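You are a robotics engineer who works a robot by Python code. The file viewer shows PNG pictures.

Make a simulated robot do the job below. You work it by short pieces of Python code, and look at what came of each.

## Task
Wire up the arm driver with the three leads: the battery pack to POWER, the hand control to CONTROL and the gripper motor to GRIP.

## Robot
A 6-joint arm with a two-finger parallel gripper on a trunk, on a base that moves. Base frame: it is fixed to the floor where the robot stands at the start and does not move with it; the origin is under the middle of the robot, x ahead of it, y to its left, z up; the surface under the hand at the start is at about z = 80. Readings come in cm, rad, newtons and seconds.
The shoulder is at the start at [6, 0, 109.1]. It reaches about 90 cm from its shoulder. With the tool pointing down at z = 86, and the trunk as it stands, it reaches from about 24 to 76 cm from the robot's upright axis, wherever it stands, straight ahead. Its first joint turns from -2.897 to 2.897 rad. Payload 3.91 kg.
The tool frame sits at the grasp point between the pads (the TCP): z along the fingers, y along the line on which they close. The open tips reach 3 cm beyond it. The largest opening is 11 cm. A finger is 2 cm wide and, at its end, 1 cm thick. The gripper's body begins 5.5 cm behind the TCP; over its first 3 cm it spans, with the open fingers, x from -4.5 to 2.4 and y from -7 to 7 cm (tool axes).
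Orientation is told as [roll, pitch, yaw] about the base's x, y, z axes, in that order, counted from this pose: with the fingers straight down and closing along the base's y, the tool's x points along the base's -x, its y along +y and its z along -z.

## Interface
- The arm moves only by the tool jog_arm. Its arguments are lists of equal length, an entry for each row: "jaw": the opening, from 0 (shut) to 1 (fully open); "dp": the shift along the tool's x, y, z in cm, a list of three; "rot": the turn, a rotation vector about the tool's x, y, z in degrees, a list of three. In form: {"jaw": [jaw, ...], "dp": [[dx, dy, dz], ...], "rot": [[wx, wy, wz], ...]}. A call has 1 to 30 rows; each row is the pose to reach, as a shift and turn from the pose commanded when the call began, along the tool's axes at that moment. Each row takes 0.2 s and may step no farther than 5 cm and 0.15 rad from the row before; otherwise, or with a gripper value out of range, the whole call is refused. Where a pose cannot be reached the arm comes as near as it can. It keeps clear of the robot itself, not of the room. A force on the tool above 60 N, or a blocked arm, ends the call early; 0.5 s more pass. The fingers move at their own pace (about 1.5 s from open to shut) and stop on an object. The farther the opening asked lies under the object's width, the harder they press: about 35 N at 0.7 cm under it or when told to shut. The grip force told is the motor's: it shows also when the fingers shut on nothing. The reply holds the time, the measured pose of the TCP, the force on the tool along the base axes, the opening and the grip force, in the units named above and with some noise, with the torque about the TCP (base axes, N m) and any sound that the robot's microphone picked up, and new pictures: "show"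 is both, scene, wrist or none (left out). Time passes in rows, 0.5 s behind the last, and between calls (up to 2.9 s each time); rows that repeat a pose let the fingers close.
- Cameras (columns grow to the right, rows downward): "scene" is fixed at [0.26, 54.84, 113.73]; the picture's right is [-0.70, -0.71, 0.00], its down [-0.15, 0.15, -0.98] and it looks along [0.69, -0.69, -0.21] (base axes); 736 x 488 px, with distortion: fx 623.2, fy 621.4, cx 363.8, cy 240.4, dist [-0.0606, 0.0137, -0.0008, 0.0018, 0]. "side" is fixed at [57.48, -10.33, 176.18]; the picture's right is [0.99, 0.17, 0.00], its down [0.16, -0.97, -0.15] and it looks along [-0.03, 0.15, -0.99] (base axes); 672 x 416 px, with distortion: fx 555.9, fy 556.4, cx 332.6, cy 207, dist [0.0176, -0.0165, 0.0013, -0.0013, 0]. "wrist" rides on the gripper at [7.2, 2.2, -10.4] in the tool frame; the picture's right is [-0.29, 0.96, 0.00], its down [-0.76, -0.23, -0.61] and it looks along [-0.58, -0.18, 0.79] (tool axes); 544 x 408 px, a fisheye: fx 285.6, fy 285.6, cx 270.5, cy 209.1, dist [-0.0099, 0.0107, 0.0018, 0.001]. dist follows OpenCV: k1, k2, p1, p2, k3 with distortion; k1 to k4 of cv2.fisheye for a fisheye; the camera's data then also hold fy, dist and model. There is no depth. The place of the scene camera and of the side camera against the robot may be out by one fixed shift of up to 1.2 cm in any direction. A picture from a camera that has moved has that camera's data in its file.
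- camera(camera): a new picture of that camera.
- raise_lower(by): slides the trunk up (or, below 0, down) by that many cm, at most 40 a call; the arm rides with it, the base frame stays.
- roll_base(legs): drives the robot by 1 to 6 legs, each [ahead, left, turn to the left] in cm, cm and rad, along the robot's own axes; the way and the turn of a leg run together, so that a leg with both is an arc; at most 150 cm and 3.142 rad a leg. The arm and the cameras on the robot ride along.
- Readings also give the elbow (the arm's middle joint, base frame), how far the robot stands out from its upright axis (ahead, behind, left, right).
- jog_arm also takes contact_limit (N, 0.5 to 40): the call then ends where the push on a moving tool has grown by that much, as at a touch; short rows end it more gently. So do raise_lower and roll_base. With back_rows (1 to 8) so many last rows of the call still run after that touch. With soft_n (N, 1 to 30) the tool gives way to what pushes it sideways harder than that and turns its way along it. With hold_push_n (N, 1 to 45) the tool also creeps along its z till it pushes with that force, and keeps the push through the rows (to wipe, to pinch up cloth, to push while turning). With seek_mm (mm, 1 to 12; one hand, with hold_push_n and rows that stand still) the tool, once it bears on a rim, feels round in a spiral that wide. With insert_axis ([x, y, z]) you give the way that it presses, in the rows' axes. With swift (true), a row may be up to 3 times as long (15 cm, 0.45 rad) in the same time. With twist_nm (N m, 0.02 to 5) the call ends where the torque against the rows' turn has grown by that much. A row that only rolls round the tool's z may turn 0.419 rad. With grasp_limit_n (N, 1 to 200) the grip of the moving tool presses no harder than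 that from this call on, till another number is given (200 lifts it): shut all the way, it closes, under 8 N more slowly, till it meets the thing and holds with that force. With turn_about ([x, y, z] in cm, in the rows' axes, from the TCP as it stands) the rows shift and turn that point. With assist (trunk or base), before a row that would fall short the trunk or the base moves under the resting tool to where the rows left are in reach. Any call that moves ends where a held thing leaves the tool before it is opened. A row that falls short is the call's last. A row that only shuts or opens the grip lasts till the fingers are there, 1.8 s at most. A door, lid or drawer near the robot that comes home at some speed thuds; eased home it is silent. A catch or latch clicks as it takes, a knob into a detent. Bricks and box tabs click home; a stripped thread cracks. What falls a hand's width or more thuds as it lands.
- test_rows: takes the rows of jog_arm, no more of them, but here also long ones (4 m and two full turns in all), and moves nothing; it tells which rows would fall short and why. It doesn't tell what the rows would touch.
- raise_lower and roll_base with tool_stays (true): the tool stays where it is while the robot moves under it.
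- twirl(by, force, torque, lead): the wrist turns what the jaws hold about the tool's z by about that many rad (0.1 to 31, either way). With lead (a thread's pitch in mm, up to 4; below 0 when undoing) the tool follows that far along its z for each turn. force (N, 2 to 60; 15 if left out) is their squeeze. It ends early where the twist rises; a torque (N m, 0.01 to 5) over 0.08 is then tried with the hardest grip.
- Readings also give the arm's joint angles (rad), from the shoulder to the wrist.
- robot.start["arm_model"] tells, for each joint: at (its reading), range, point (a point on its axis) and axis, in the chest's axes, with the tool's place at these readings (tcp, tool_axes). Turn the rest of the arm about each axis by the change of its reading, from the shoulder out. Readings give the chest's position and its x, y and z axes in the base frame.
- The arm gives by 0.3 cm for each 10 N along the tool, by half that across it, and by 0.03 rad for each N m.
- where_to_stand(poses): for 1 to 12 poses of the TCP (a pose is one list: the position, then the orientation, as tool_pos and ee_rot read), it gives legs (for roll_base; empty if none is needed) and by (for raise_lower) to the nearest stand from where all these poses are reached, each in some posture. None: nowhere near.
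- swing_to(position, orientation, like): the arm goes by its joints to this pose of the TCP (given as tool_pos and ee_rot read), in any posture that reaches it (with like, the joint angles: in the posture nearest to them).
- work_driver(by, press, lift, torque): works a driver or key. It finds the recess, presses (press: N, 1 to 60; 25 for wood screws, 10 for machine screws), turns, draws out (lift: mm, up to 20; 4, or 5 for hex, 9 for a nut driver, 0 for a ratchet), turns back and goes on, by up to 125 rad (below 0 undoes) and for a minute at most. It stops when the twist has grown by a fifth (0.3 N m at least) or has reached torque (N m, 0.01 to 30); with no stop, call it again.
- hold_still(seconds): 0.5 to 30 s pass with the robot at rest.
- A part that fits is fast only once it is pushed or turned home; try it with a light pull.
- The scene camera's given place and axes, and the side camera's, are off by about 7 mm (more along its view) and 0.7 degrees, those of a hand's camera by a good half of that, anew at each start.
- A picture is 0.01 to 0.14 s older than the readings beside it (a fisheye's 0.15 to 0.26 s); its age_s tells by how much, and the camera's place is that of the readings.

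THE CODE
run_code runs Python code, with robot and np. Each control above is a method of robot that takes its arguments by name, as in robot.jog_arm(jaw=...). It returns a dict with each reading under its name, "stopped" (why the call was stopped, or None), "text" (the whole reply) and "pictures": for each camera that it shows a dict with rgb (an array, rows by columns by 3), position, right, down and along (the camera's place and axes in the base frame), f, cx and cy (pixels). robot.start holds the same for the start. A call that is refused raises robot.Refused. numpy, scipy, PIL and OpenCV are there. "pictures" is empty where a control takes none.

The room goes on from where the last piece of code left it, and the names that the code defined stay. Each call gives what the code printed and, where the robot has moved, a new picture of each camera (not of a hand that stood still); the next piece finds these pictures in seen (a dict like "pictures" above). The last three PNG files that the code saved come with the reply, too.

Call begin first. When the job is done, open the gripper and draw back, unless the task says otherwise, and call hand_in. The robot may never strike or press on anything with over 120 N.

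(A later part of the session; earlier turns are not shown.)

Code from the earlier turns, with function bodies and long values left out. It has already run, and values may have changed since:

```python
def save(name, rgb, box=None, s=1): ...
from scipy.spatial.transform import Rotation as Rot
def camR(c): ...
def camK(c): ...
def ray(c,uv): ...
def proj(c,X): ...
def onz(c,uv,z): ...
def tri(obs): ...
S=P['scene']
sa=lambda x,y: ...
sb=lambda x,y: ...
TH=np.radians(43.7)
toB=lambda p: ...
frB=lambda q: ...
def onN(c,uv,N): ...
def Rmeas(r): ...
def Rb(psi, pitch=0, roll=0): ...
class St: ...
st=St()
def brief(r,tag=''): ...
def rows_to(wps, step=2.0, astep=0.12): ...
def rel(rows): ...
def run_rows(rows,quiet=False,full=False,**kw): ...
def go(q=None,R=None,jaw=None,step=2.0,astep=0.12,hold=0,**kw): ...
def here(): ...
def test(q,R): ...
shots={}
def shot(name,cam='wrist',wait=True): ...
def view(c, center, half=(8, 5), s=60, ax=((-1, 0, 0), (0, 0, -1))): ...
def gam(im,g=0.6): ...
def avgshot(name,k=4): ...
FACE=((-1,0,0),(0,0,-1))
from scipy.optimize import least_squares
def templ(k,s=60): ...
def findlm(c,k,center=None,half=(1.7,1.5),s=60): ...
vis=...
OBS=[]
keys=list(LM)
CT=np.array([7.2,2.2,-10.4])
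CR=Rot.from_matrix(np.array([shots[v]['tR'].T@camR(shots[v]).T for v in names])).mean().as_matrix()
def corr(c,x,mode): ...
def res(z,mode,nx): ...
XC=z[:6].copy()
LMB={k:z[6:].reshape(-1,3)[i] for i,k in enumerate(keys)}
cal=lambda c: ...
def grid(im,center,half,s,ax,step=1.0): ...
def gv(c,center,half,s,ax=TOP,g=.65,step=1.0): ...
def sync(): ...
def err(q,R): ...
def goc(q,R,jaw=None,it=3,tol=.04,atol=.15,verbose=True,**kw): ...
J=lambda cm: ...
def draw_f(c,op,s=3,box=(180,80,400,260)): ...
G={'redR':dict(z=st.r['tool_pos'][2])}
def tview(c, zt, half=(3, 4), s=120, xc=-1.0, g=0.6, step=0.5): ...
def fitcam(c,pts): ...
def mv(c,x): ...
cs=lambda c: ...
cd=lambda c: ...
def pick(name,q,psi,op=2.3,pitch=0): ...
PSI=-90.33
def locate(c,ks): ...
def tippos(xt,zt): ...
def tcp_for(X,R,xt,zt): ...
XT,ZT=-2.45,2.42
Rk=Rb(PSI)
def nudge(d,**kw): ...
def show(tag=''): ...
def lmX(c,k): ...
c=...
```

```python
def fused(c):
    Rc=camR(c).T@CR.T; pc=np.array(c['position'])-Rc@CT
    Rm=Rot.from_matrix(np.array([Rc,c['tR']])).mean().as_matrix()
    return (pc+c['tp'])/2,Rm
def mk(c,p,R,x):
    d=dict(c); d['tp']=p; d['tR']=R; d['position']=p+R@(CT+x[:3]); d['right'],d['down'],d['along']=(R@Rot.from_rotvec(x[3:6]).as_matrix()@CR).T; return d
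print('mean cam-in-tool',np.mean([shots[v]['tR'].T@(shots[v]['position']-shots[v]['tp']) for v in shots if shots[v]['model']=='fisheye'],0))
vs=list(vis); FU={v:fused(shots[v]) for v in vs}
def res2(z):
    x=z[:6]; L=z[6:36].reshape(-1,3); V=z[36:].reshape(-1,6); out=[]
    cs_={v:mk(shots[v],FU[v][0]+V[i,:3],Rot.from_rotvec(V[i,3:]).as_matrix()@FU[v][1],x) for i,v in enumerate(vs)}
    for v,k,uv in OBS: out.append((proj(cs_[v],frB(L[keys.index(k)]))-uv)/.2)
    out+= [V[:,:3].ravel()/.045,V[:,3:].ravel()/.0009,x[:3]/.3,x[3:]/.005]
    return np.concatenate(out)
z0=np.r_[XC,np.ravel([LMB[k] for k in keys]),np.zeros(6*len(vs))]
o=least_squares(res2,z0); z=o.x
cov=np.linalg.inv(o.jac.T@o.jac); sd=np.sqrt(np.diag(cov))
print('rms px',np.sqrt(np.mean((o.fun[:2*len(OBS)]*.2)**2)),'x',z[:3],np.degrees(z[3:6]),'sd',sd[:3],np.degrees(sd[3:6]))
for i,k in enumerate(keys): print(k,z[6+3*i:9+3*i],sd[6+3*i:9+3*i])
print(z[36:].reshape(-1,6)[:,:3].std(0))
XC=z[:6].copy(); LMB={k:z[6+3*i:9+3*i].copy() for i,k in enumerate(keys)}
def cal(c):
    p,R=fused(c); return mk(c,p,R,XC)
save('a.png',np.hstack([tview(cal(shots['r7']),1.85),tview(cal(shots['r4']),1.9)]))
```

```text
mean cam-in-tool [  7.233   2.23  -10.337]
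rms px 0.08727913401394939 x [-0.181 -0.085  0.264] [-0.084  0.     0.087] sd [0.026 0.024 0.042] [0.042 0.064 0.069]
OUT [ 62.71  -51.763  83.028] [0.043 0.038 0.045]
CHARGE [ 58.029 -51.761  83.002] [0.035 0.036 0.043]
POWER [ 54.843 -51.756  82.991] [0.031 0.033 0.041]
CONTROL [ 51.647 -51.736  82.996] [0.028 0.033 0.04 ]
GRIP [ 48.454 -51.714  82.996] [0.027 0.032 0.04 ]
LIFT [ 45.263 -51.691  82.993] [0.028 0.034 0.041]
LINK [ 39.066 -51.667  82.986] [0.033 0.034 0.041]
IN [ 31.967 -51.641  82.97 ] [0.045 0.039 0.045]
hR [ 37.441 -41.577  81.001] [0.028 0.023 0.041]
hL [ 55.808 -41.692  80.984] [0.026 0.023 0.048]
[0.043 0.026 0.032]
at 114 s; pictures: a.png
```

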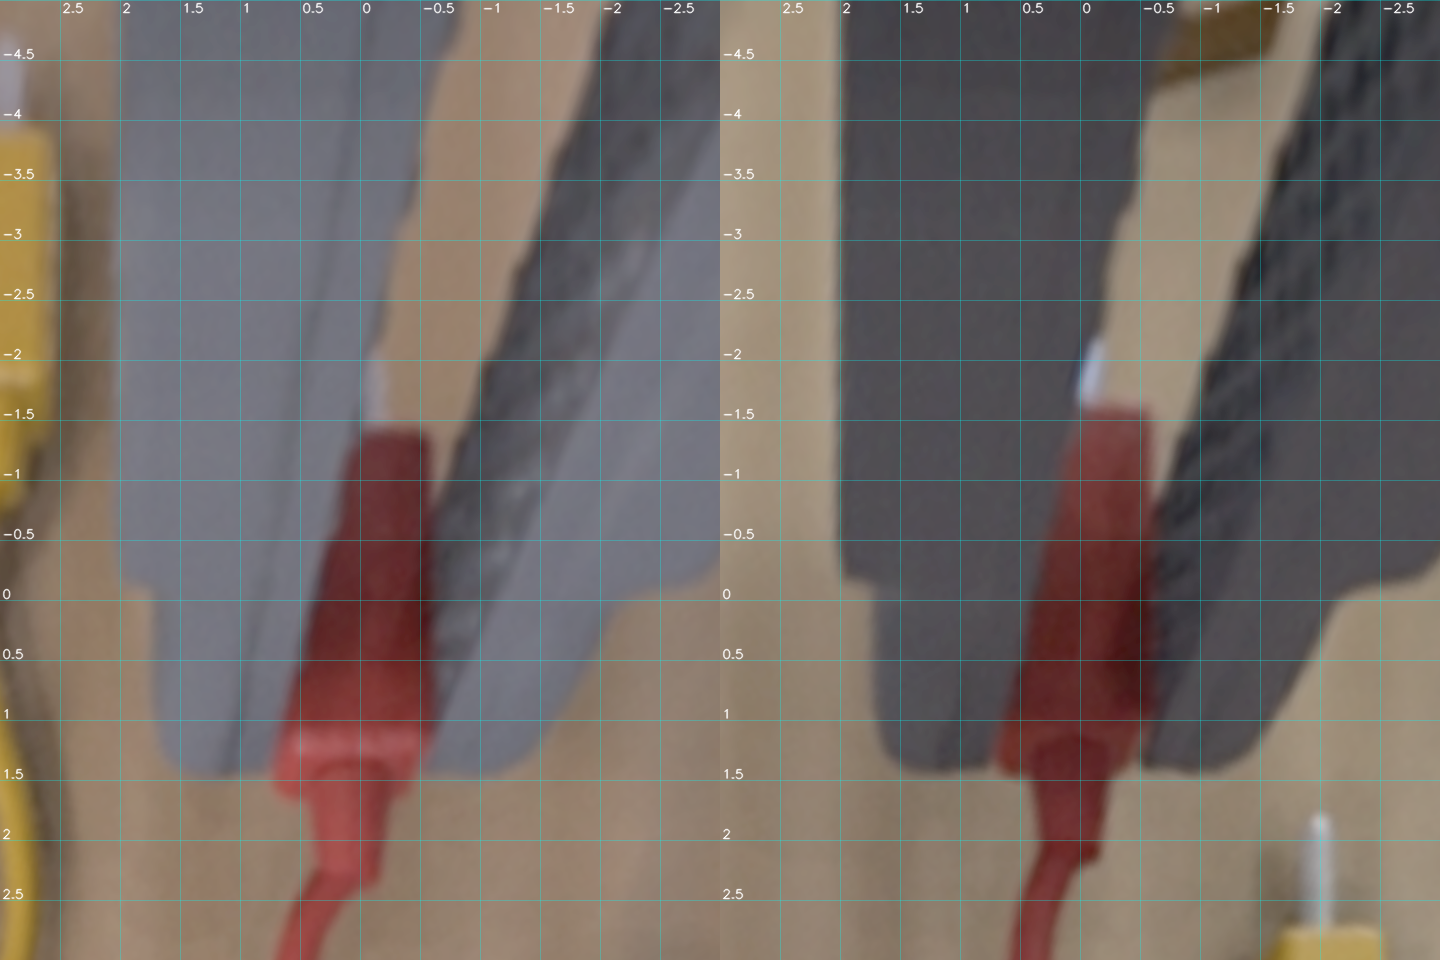

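```python
def fix(ks,name='fx',verbose=True,k=3):
    c0=avgshot(name,k); p,R=fused(c0); c=mk(c0,p,R,XC); ob=[]
    for kk in ks:
        uv,sc,X=findlm(c,kk,LMB[kk],half=(1.45,1.3) if kk in('CONTROL','LINK') else (1.05,1.05),s=100)
        if sc>.7: ob.append((kk,uv))
    def f(v):
        d=mk(c0,p+v[:3],Rot.from_rotvec(v[3:]).as_matrix()@R,XC)
        return np.concatenate([(proj(d,frB(LMB[kk]))-uv)/.2 for kk,uv in ob]+[v[:3]/.05,v[3:]/.001])
    o=least_squares(f,np.zeros(6)); v=o.x
    c=mk(c0,p+v[:3],Rot.from_rotvec(v[3:]).as_matrix()@R,XC)
    if verbose: print('  fix',[kk for kk,_ in ob],'corr',toB(v[:3]),'maxres',abs(o.fun).max().round(1))
    return c
def tipof(c): return toB(c['tp']+c['tR']@TIP)
def mv_rel(d,R=None,**kw):
    sync(); return go(here()+np.array(d,float),R,quiet=True,**kw)
def align(sock,ks,gap,it=4,tol=.035):
    for i in range(it):
        c=fix(ks); t=tipof(c); e=LMB[sock]+np.array([gap*np.sin(np.radians(.33)),gap,0])-t
        print('tip',t,'to go',e)
        if max(abs(e[0]),abs(e[2]))<tol and abs(e[1])<.15: break
        if i<it-1: mv_rel(e,step=.5)
    return c
TIP=np.array([-2.42,.05,2.45]); XT,ZT=TIP[0],TIP[2]
c=align('OUT',['POWER','CONTROL','GRIP','hL','hR'],.4)
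```

```text
fix ['POWER', 'CONTROL', 'hL'] corr [ 0.007  0.049 -0.047] maxres 0.9
tip [ 63.057 -51.129  82.908] to go [-0.345 -0.234  0.12 ]
  fix ['POWER', 'CONTROL', 'hL'] corr [-0.061 -0.033 -0.029] maxres 1.3
tip [ 62.75  -51.374  82.941] to go [-0.038  0.011  0.087]
  fix ['POWER', 'CONTROL', 'hL'] corr [-0.078  0.01   0.034] maxres 1.3
tip [ 62.713 -51.337  83.038] to go [-0.    -0.026 -0.01 ]
at 116 s; pictures: scene, wrist, side
```

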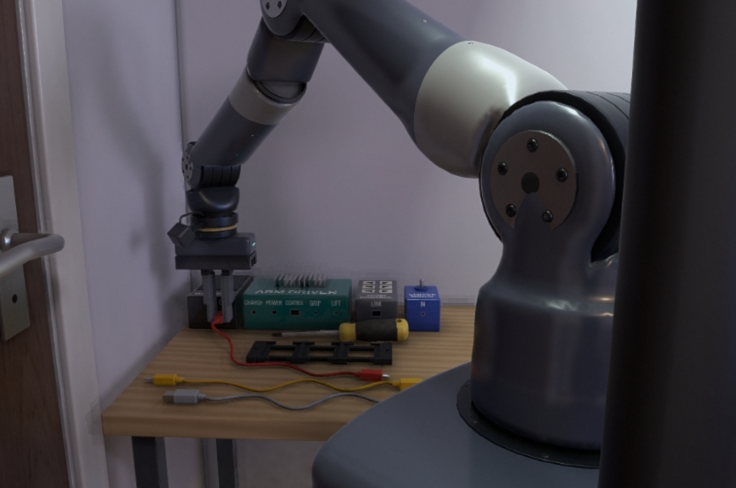

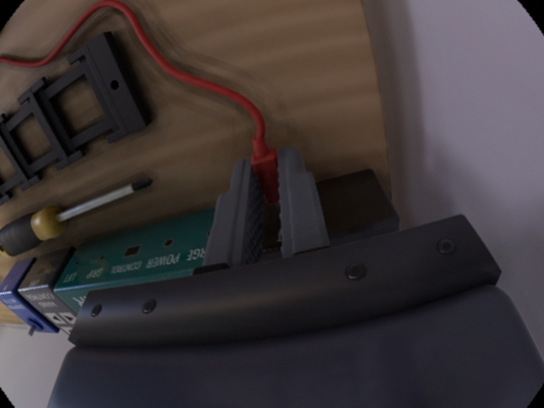

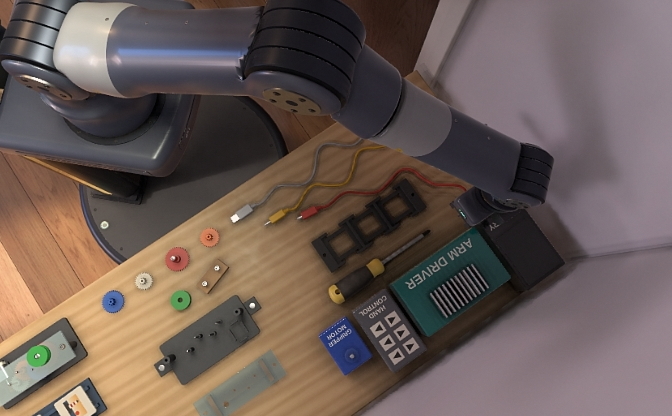

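```python
DIR=np.array([np.cos(np.radians(PSI)),np.sin(np.radians(PSI)),0])
def F(): return toB(st.r.get('mean force',st.r['ft_force']))
def extra(r):
    return [l for l in r['text'].split('\n') if any(w in l.lower() for w in('sound','heard','click','thud','slid','slip','left the'))]
def feed(total,step=.1,fmax=8,lat=True,gain=.006):
    done=0
    while done<total-1e-6:
        f=F(); d=DIR*step
        if lat:
            if abs(f[0])>1.5: d=d+[np.clip(f[0]*gain,-.05,.05),0,0]
            if abs(f[2])>1.5: d=d+[0,0,np.clip(f[2]*gain*2,-.05,.05)]
        r=mv_rel(d,hold=2); done+=step
        show('%.2f'%done); 
        if extra(r): print('   ',extra(r))
        if r['stopped'] or F()[1]>fmax or np.hypot(F()[0],F()[2])>12: break
    return done
feed(1.2,fmax=6)
```

```text
0.10 tip [ 62.697 -51.412  82.993] rp [-0.23  0.17] psi -90.40 F [ 0.1  0.3 -0.4] T [-0.03 -0.04  0.  ] 
0.20 tip [ 62.701 -51.581  83.083] rp [-0.23  0.17] psi -90.40 F [-0.6  0.2 -0.1] T [ 0.04 -0.03  0.02] 
0.30 tip [ 62.731 -51.647  83.098] rp [-0.23  0.29] psi -90.40 F [-0.1 -0.2 -0.1] T [ 0.01  0.   -0.02] 
0.40 tip [ 62.783 -51.742  83.003] rp [-0.23  0.17] psi -90.40 F [ 0.7  0.7 -0.1] T [ 0.08 -0.27  0.12] 
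0.50 tip [ 62.715 -51.852  83.118] rp [-0.06  0.29] psi -90.22 F [ 2.8  1.8 -0.2] T [ 0.04 -0.03  0.05] 
0.60 tip [ 62.715 -51.852  83.118] rp [-0.06  0.29] psi -90.22 F [2.7 1.7 0.2] T [ 0.04 -0.11  0.06] 
0.70 tip [ 62.898 -51.907  83.083] rp [-0.17  0.4 ] psi -90.34 F [ 2.6  2.4 -0.3] T [ 0.09 -0.08  0.09] 
0.80 tip [ 62.891 -51.914  83.083] rp [-0.17  0.4 ] psi -90.34 F [ 2.5  3.4 -0.2] T [ 0.07 -0.06  0.11] 
0.90 tip [ 62.673 -51.989  83.146] rp [-0.23  0.57] psi -90.28 F [ 0.9  4.2 -0.2] T [ 0.08 -0.02  0.05] 
1.00 tip [ 62.677 -52.036  83.154] rp [-0.34  0.63] psi -90.28 F [0.2 5.4 0.4] T [0.13 0.   0.06] 
1.10 tip [ 62.789 -52.076  83.016] rp [-0.17  0.8 ] psi -90.34 F [2.7 6.7 0.5] T [ 0.19 -0.07  0.08]
at 124 s; pictures: scene, wrist, side
```

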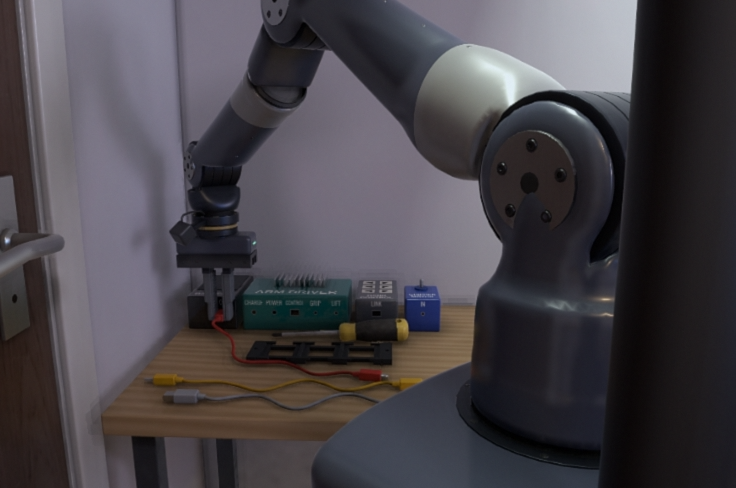

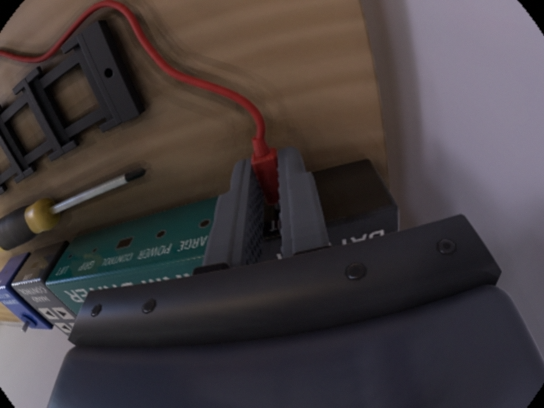

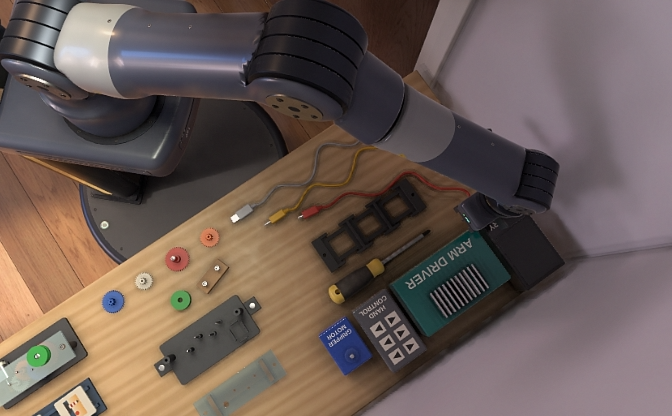

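```python
c=fix(['POWER','CONTROL','GRIP','hL'],'i2'); print(tipof(c)); show()
s=avgs=None
def avgfixed(cam,k=6):
    cs_=[robot.camera(camera=cam)['pictures'][cam] for i in range(k)]
    c=dict(cs_[0]); c['rgb']=np.mean([x['rgb'] for x in cs_],0).round().astype(np.uint8); return c
s=avgfixed('scene')
save('a.png',np.hstack([tview(c,1.85,g=.45),tview(cal(shots['i1']),1.85,g=.45)]))
save('b.png',np.hstack([gam(s['rgb'],.5)[270:345,180:260],gam(S['rgb'],.5)[270:345,180:260]]),None,9)
```

```text
fix ['POWER', 'CONTROL', 'hL'] corr [-0.005 -0.028  0.007] maxres 0.5
[ 62.82  -52.149  83.036]
 tip [ 62.789 -52.076  83.016] rp [-0.17  0.8 ] psi -90.34 F [2.6 7.  0.2] T [ 0.19 -0.06  0.07]
at 125 s; pictures: scene, wrist, side, a.png, b.png
```

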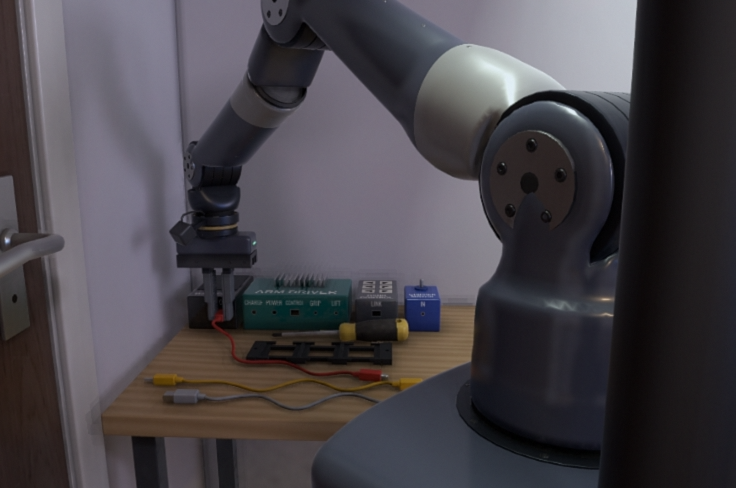

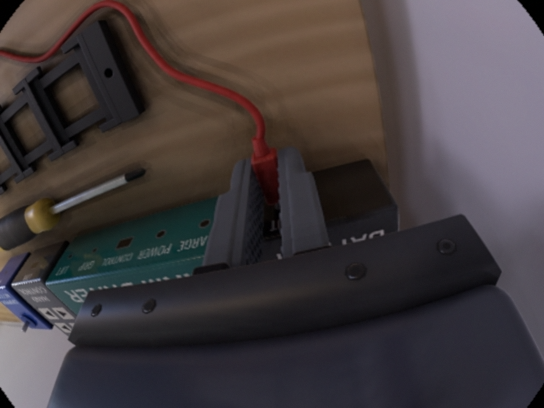

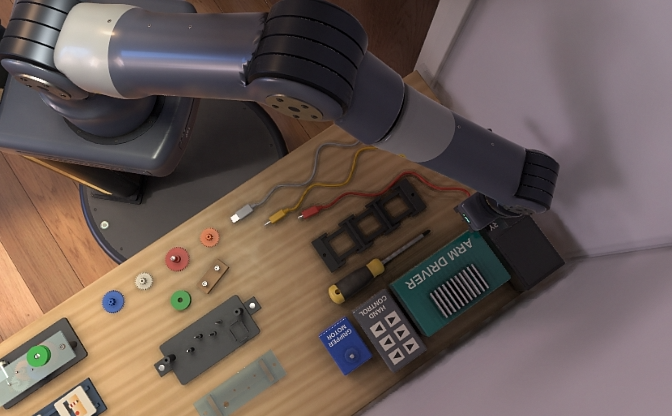

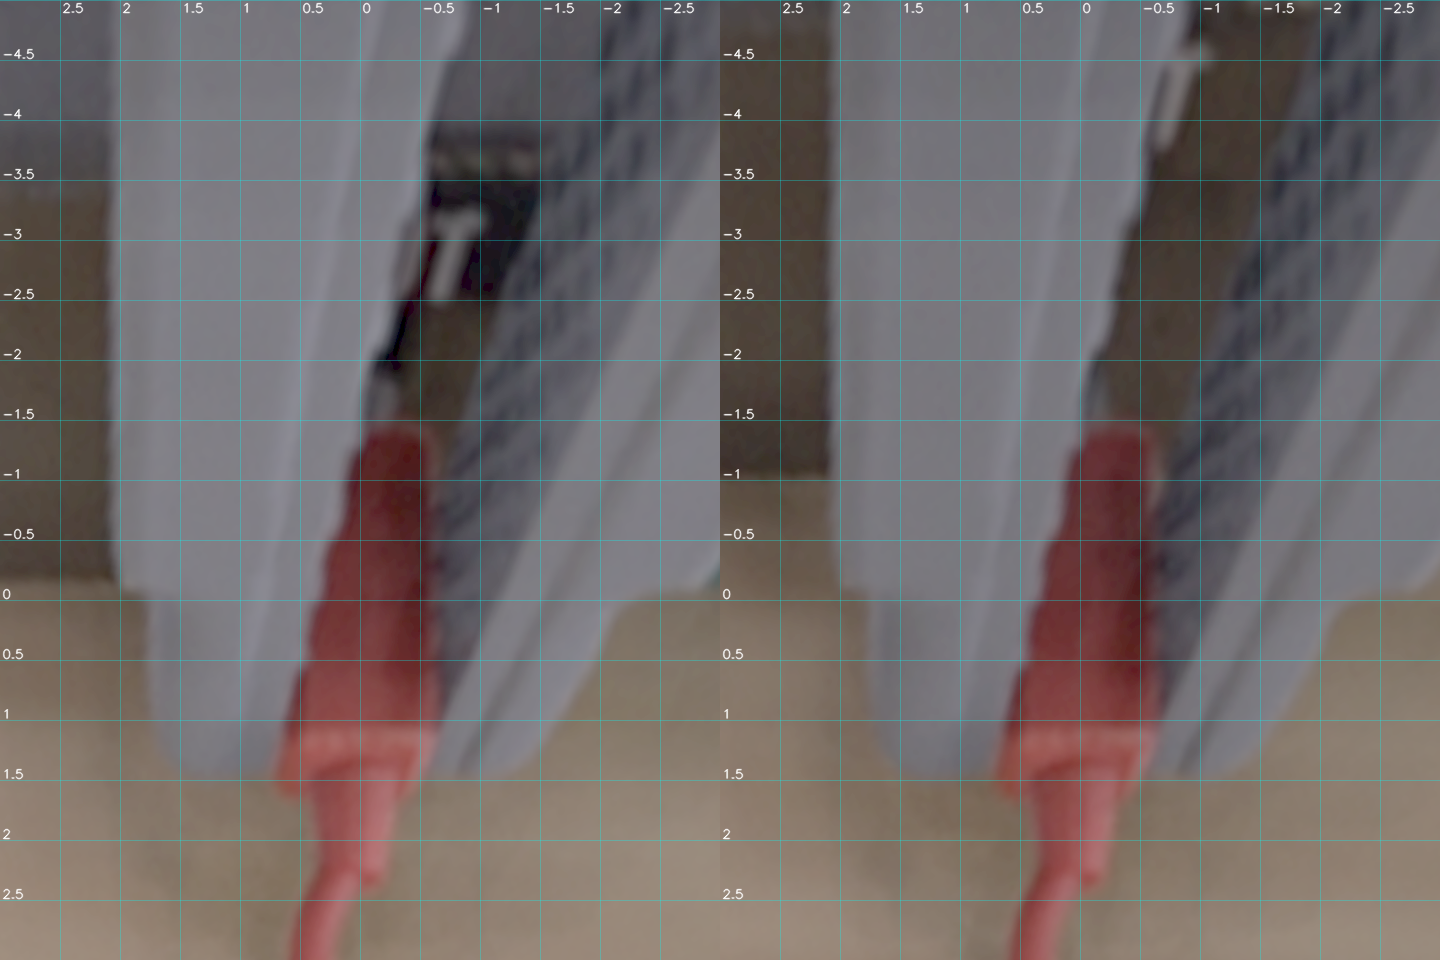

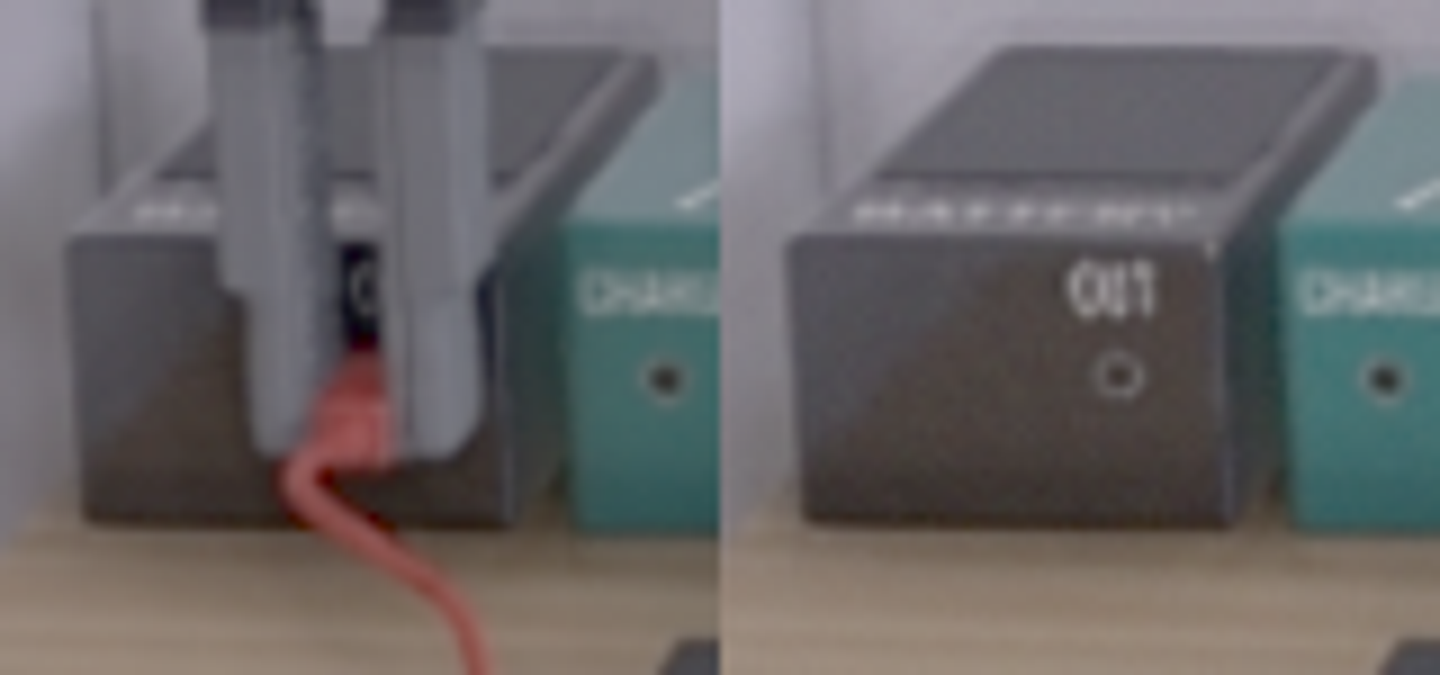

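```python
feed(1.2,fmax=14,gain=.015)
c=fix(['POWER','CONTROL','GRIP','hL'],'i3'); print(tipof(c))
save('a.png',np.hstack([tview(c,1.85,g=.45)]))
```

```text
0.10 tip [ 62.794 -52.115  83.014] rp [-0.34  0.86] psi -90.40 F [0.9 8.  0.4] T [ 0.21 -0.03  0.01] 
0.20 tip [ 62.701 -52.25   83.012] rp [-0.17  0.92] psi -90.34 F [2.5 9.7 0.9] T [ 0.25 -0.07  0.09] 
0.30 tip [ 62.727 -52.357  83.054] rp [-0.4   0.86] psi -90.40 F [0.3 9.6 0.3] T [ 0.17 -0.04  0.02] 
0.40 tip [ 62.822 -52.608  83.146] rp [-0.34  0.57] psi -90.34 F [0.2 7.8 0.5] T [0.19 0.03 0.  ] 
    ['heard: snap']
0.50 tip [ 62.816 -52.658  83.136] rp [-0.34  0.57] psi -90.34 F [0.7 8.  1.1] T [0.13 0.   0.02] 
0.60 tip [ 62.795 -52.672  83.069] rp [-0.29  0.74] psi -90.40 F [0.9 8.7 1.1] T [ 0.15 -0.03  0.01] 
0.70 tip [ 62.795 -52.681  83.074] rp [-0.29  0.86] psi -90.40 F [ 0.3 11.3  1.4] T [ 0.21 -0.03  0.02] 
0.80 tip [ 62.793 -52.674  83.067] rp [-0.34  1.03] psi -90.40 F [ 0.6 13.4  2. ] T [0.2  0.   0.03] 
0.90 tip [ 62.798 -52.676  83.062] rp [-0.46  1.15] psi -90.34 F [-0.1 15.5  1.8] T [ 0.28 -0.01  0.  ] 
  fix ['POWER', 'CONTROL', 'hL'] corr [-0.04   0.     0.008] maxres 0.6
[ 62.817 -52.668  83.016]
at 132 s; pictures: scene, wrist, side, a.png
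```

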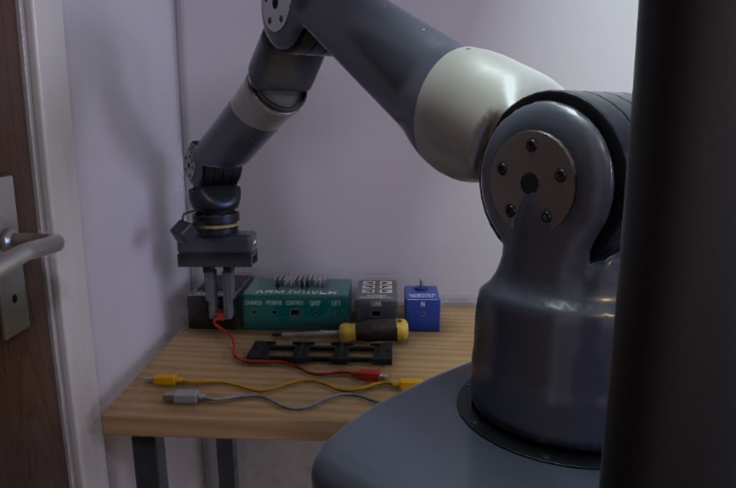

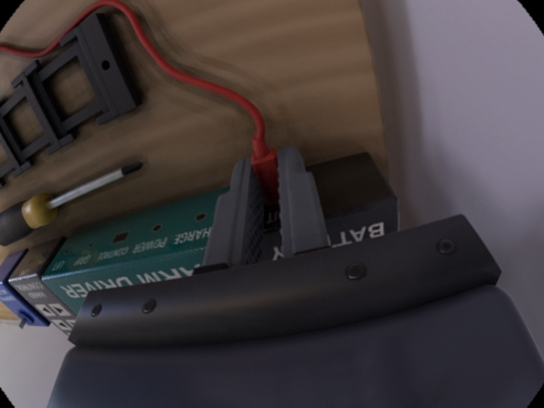

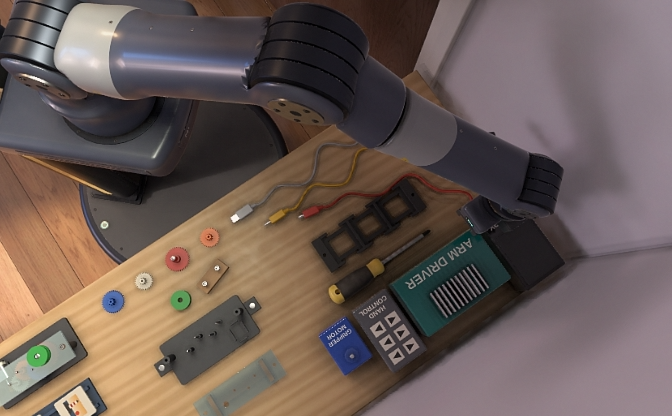

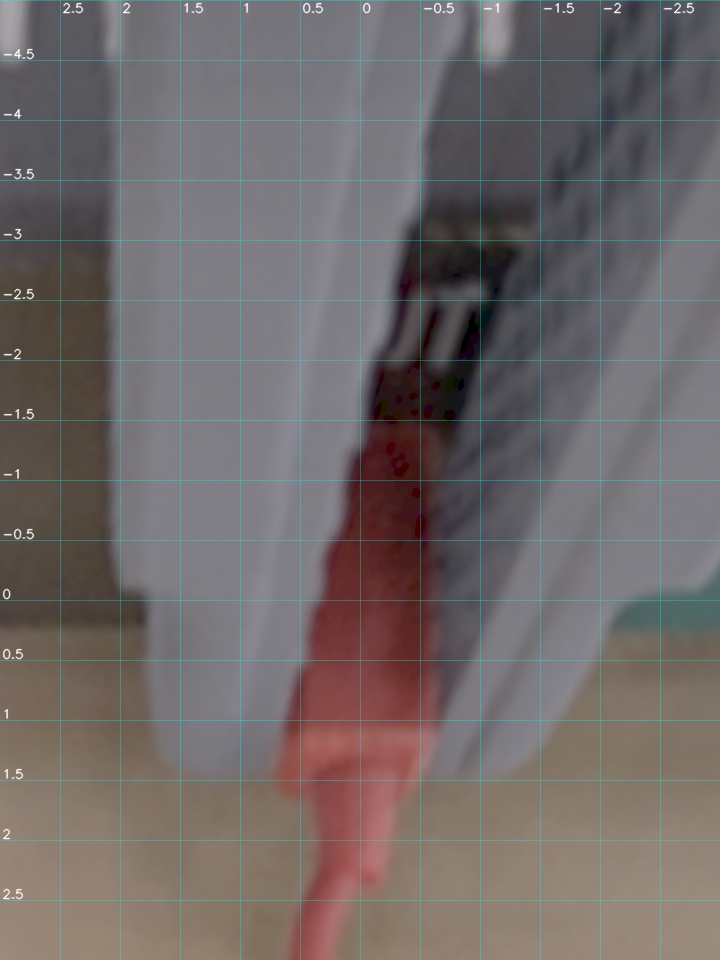

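```python
def unload(target=0.0):
    for i in range(8):
        f=F(); e=f-np.array([0,target,0])
        if abs(e).max()<1.0: break
        d=np.clip(e*np.array([.02,.04,.02]),-.3,.3); d[abs(e)<.8]=0
        if np.linalg.norm(d)<.06: d*=.06/np.linalg.norm(d)
        mv_rel(d,hold=2); show('unl')
def release(op,up=6):
    sync(); go(None,None,J(op),hold=1); 
    mv_rel([0,.15,1.5],step=.3,contact_limit=4)
    if st.r['stopped']: print(st.r['stopped']); return
    mv_rel([0,.5,up-1.5],step=1); brief(st.r)
unload(-2.0); unload(0)
release(2.2)
c=cal(shot('o1')); s=avgfixed('scene')
save('b.png',gam(s['rgb'],.7),(130,250,490,430),4)
```

```text
unl tip [ 62.795 -52.681  83.074] rp [-0.29  0.86] psi -90.40 F [ 1.8  9.1 -0.9] T [ 0.21 -0.04  0.02] 
unl tip [ 62.785 -52.679  83.076] rp [-0.4   0.57] psi -90.51 F [-0.6  4.3 -1.4] T [ 0.13 -0.    0.01] 
unl tip [ 62.799 -52.678  83.075] rp [-0.17  0.11] psi -90.57 F [-0.8 -2.6 -2. ] T [-0.06  0.01 -0.02] 
unl tip [ 62.794 -52.678  83.075] rp [-0.29  0.11] psi -90.57 F [-0.9 -3.9 -2.1] T [-0.05  0.01  0.02] 
unl tip [ 62.794 -52.678  83.075] rp [-0.29  0.11] psi -90.57 F [-2.  -1.4  1.2] T [-0.05  0.05 -0.01] 
unl tip [ 62.794 -52.673  83.07 ] rp [-0.29  0.23] psi -90.57 F [-2.6 -1.2 -0.2] T [-0.02  0.05 -0.04] 
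unl tip [ 62.797 -52.68   83.07 ] rp [-0.17  0.23] psi -90.45 F [ 0.1 -1.7 -0.5] T [-0.05 -0.01  0.02] 
unl tip [ 62.79  -52.678  83.075] rp [-0.17  0.11] psi -90.45 F [ 0.9 -2.   1.8] T [-0.1  -0.04  0.02] 
unl tip [ 62.797 -52.68   83.08 ] rp [-0.23  0.23] psi -90.40 F [1.5 0.7 0.1] T [-0.01 -0.01  0.02] 
unl tip [ 62.794 -52.678  83.085] rp [-0.34  0.11] psi -90.51 F [-0.6 -0.6 -0.4] T [-0.02  0.03 -0.01] 
 B [ 62.831 -50.305  85.56 ] rpy [ -0.34   0.11 -90.51] F [-0.496  0.059  1.   ] T [ 0.029 -0.028 -0.06 ] op 2.17 gf 0.2 stop None []
 B [ 62.851 -49.633  91.45 ] rpy [ -0.34   0.11 -90.51] F [0.493 0.082 0.   ] T [-0.021 -0.008  0.   ] op 2.17 gf 0.1 stop None []
at 143 s; pictures: scene, wrist, side, b.png
```

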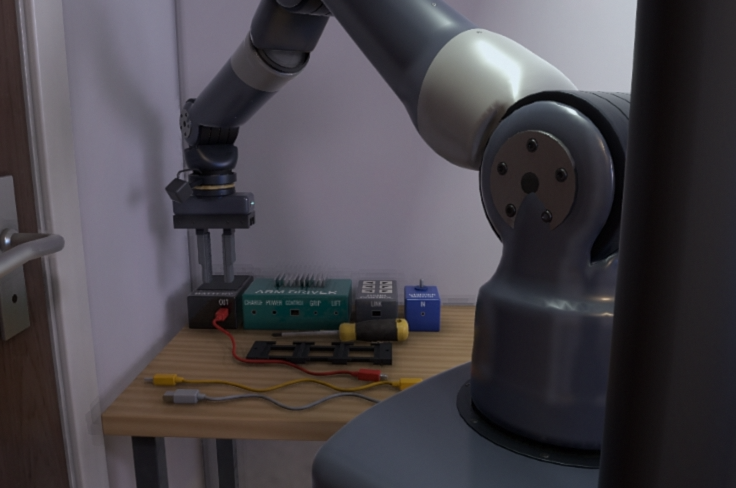

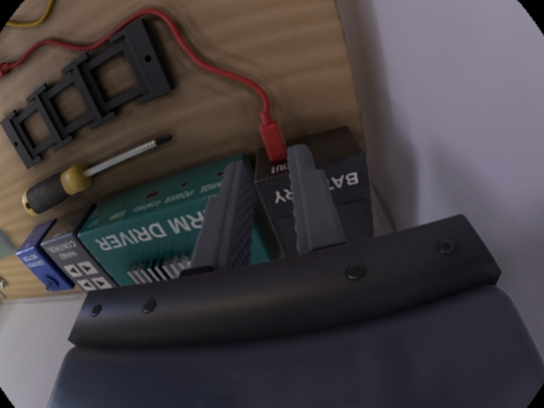

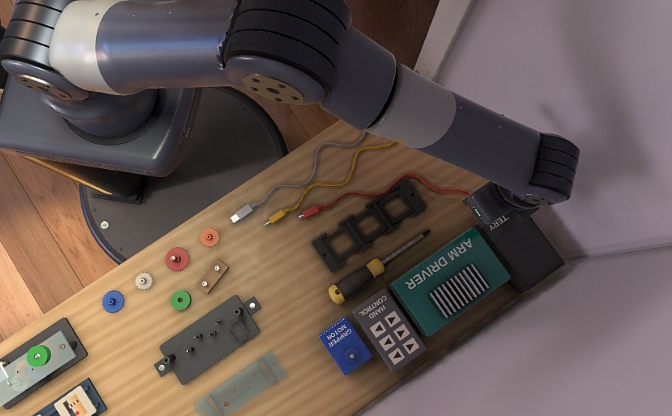

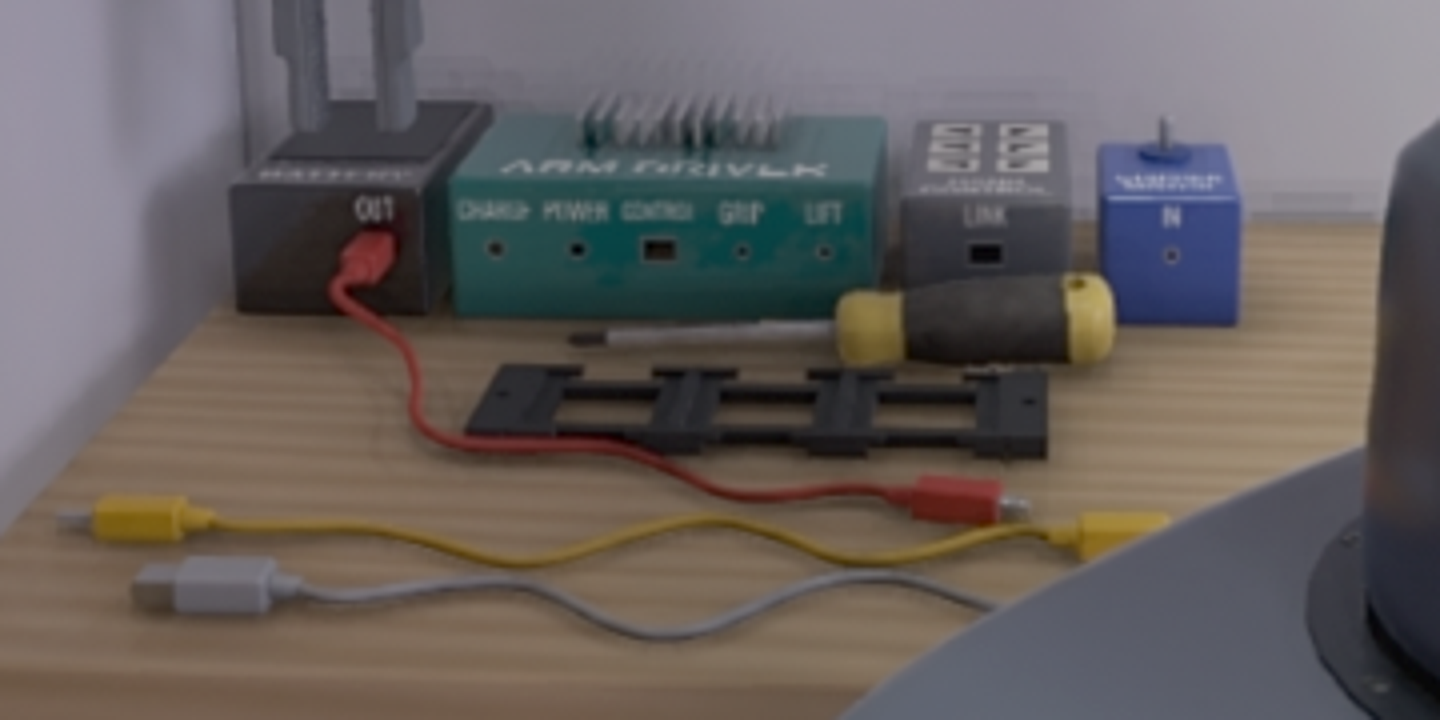

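```python
sync()
run_rows(rows_to([(frB([56,-44,92]),Rb(-100),J(2.3)),(frB([44,-36,90]),Rb(-170),J(2.3)),(frB([39.8,-34.3,86]),Rb(-190),J(2.3))]))
c=cal(shot('r8'))
save('a.png',gv(c,[40,-34,81.28],(6,4.5),100))
```

```text
B [ 39.879 -34.389  86.01 ] rpy [  -0.06    0.23 -190.03] F [-0.71   0.125  0.6  ] T [0.014 0.014 0.01 ] op 2.32 gf 0.1 stop None []
at 149 s; pictures: scene, wrist, side, a.png
```

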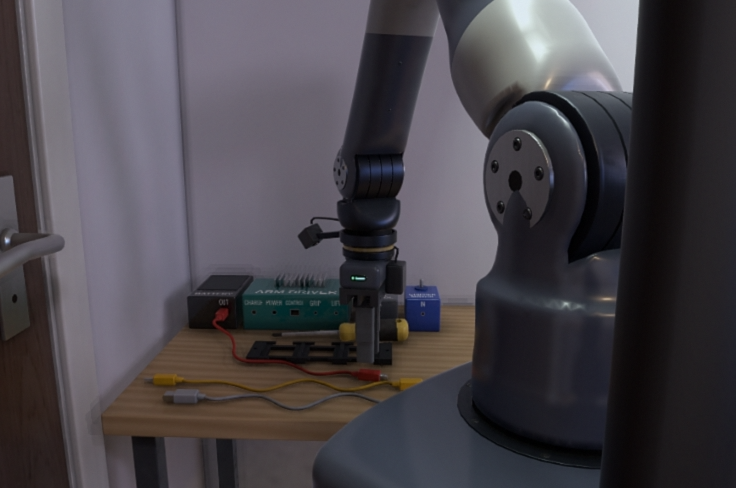

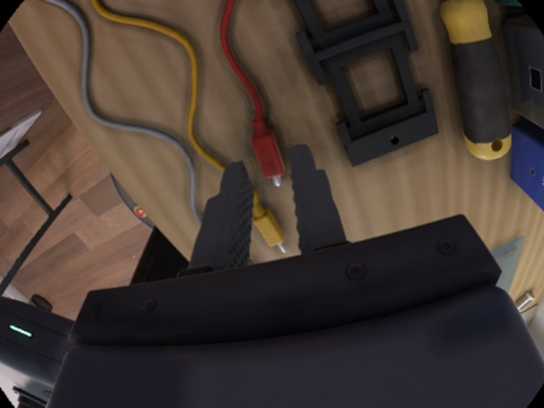

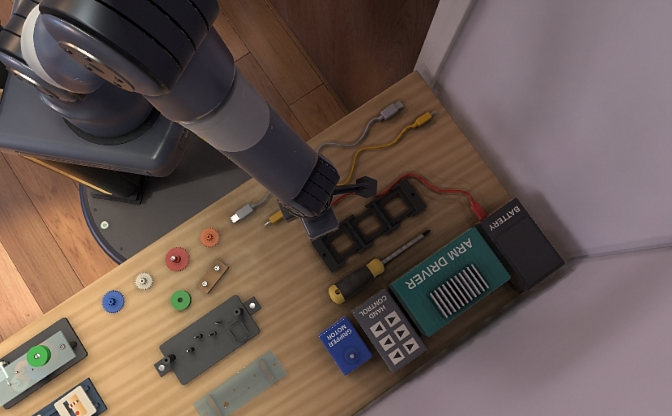

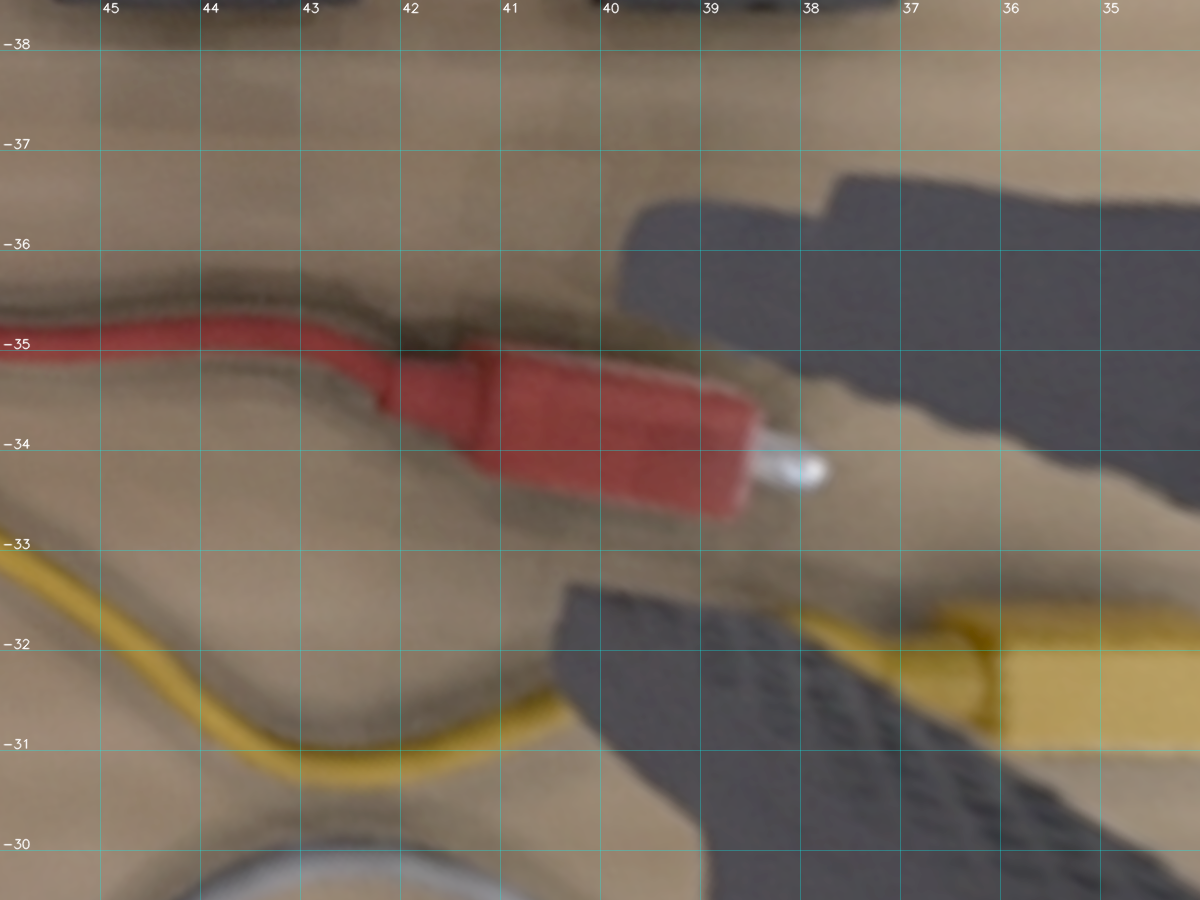

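```python
def pick(name,c,front,psi,op=2.0,back=1.55):
    # front: bench (U,N) of the body's front edge as measured in picture c
    h=np.array([np.cos(np.radians(psi)),np.sin(np.radians(psi))]); R=Rb(psi)
    q=np.r_[np.array(front)-back*h,83.55]-toB(R@np.array([0,.05,0]))
    st.p=c['tp'].copy(); st.R=c['tR'].copy()
    go([q[0],q[1],here()[2]],R,J(op),hold=1,quiet=True)
    r=go(q,R,step=.5,contact_limit=3)
    if r['stopped']: return False
    r=go(here()+[0,0,-1.0],step=0.1,contact_limit=2.5,quiet=True); zt=r['tool_pos'][2]
    print('touch z',zt,toB(r['ft_force']))
    if not(82.85<zt<83.25): print('unexpected touch height'); return False
    mv_rel([0,0,.13])
    go(None,None,0.0,hold=1)
    G[name]=dict(z=st.r['tool_pos'][2],zt=zt,R=Rmeas(st.r),op=st.r['opening']); 
    return True
if pick('redR',c,[38.52,-33.9],-191.7,1.95):
    c0=cal(shot('r9'))
    mv_rel([0.5,0,3.5],step=.7)
    c=cal(shot('r10')); brief(st.r)
    save('a.png',np.hstack([tview(c0,1.85),tview(c,1.85)]))
```

```text
B [ 39.899 -34.006  83.59 ] rpy [   0.06   -0.23 -191.52] F [ 0.276  0.289 -0.3  ] T [0.028 0.001 0.05 ] op 1.99 gf 0.0 stop None []
!! off by [-0.216  0.016  0.48 ]
touch z 83.03 [-1.068  0.329  1.6  ]
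 B [ 39.825 -34.157  83.27 ] rpy [   0.11   -0.17 -191.52] F [0.421 0.151 0.1  ] T [-0.014 -0.014  0.   ] op 1.2 gf 35.0 stop None []
 B [ 40.374 -34.059  86.69 ] rpy [   0.11   -0.11 -191.41] F [-0.141 -0.003  0.1  ] T [ 0.    -0.014 -0.01 ] op 1.2 gf 35.2 stop None []
at 157 s; pictures: scene, wrist, side, a.png
```

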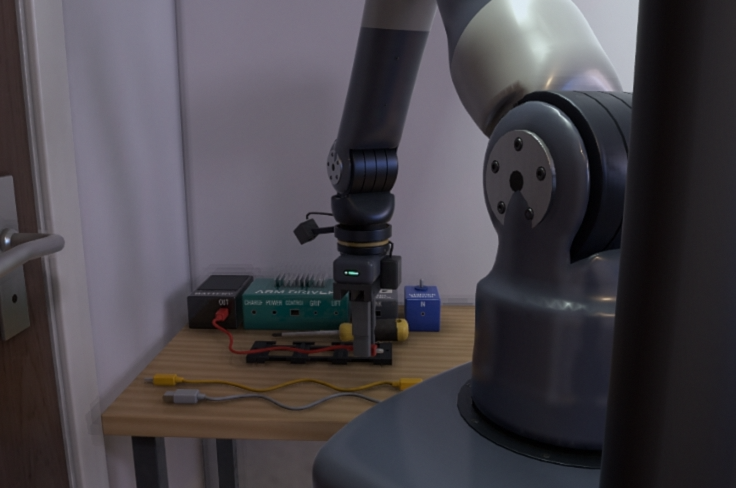

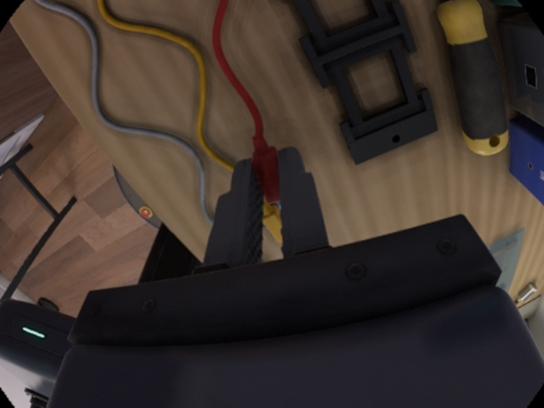

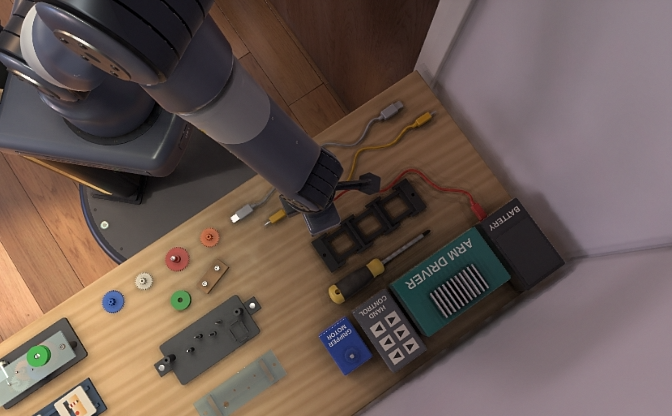

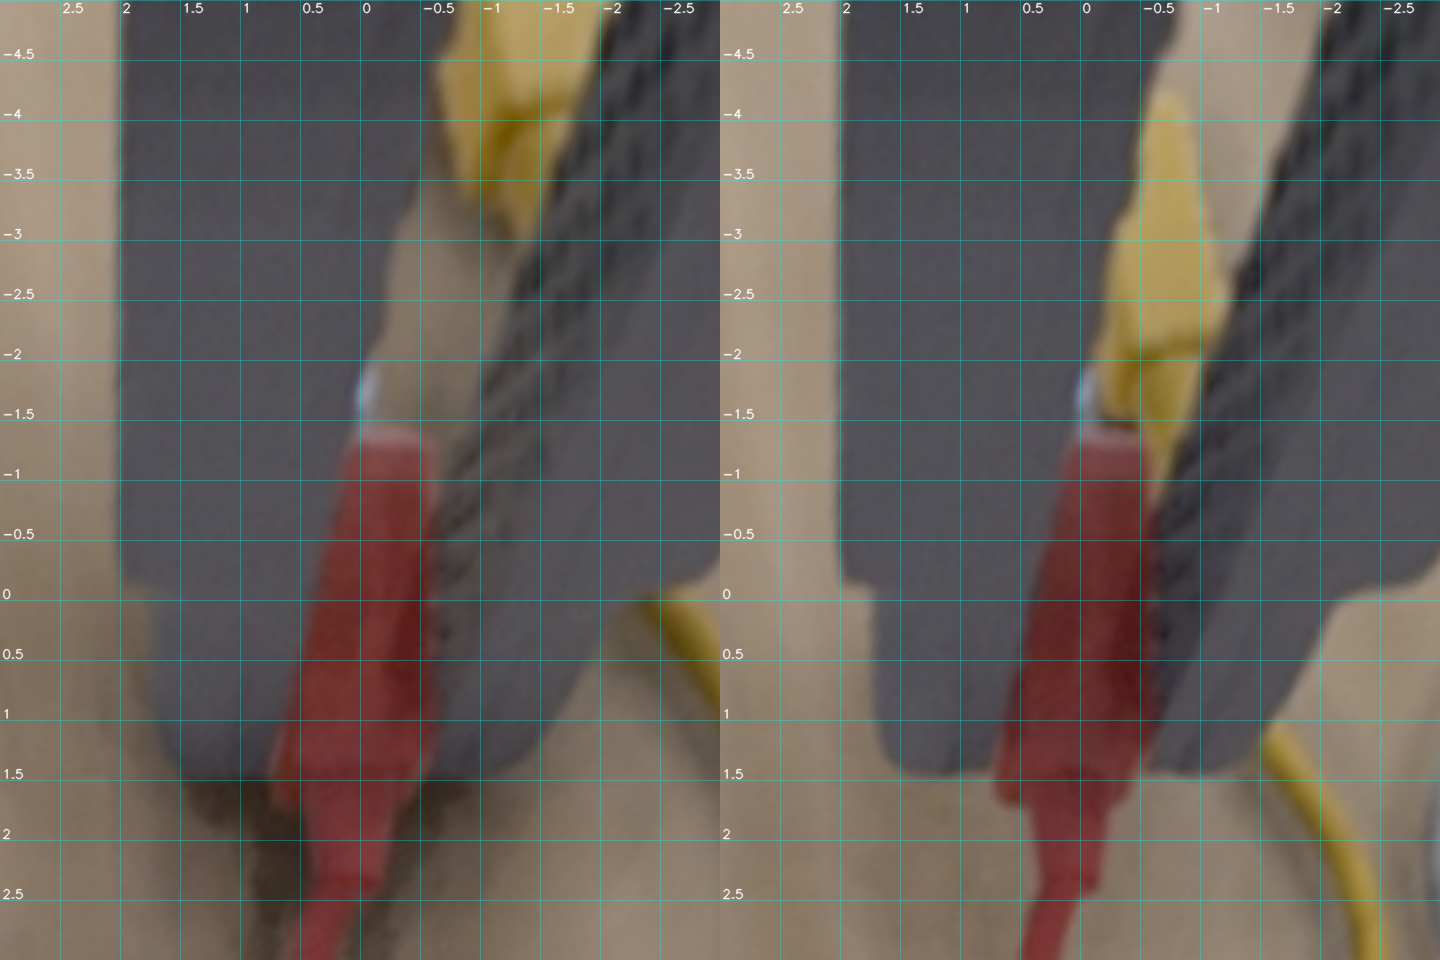

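```python
print('fused grasp z',c0['tp'][2])
TIP=np.array([-2.35,.05,2.49]); XT,ZT=TIP[0],TIP[2]
sync()
q=tcp_for(LMB['POWER']+[0,1.0,0],Rk,XT,ZT)
run_rows(rows_to([(frB([43,-37,88]),Rb(-170),0),(frB([48,-42,88]),Rb(-130),0),(frB([53.5,-46,87]),Rb(-97),0),(frB(q),Rk,0)],step=.8,astep=.07))
c=align('POWER',['OUT','CHARGE','CONTROL','GRIP','LIFT','LINK','hL','hR'][1:],.4)
s=avgfixed('scene',2); save('b.png',gam(s['rgb'],.7),(130,250,490,430),4)
```

```text
fused grasp z 83.19539612788617
 B [ 54.799 -48.564  85.41 ] rpy [  0.     0.23 -90.57] F [-0.01   0.424 -0.6  ] T [-0.021 -0.022  0.   ] op 1.2 gf 35.1 stop None []
  fix ['CHARGE', 'GRIP', 'LIFT', 'hL', 'hR'] corr [0.02  0.021 0.024] maxres 1.4
tip [ 54.849 -50.831  82.926] to go [-0.004 -0.525  0.065]
  fix ['CHARGE', 'GRIP', 'LIFT', 'hL', 'hR'] corr [-0.04   0.032 -0.017] maxres 1.0
tip [ 54.798 -51.386  82.987] to go [0.047 0.03  0.004]
  fix ['CHARGE', 'GRIP', 'LIFT', 'hL', 'hR'] corr [-0.036  0.04  -0.011] maxres 1.2
tip [ 54.811 -51.371  82.998] to go [ 0.034  0.015 -0.006]
at 166 s; pictures: scene, wrist, side, b.png
```

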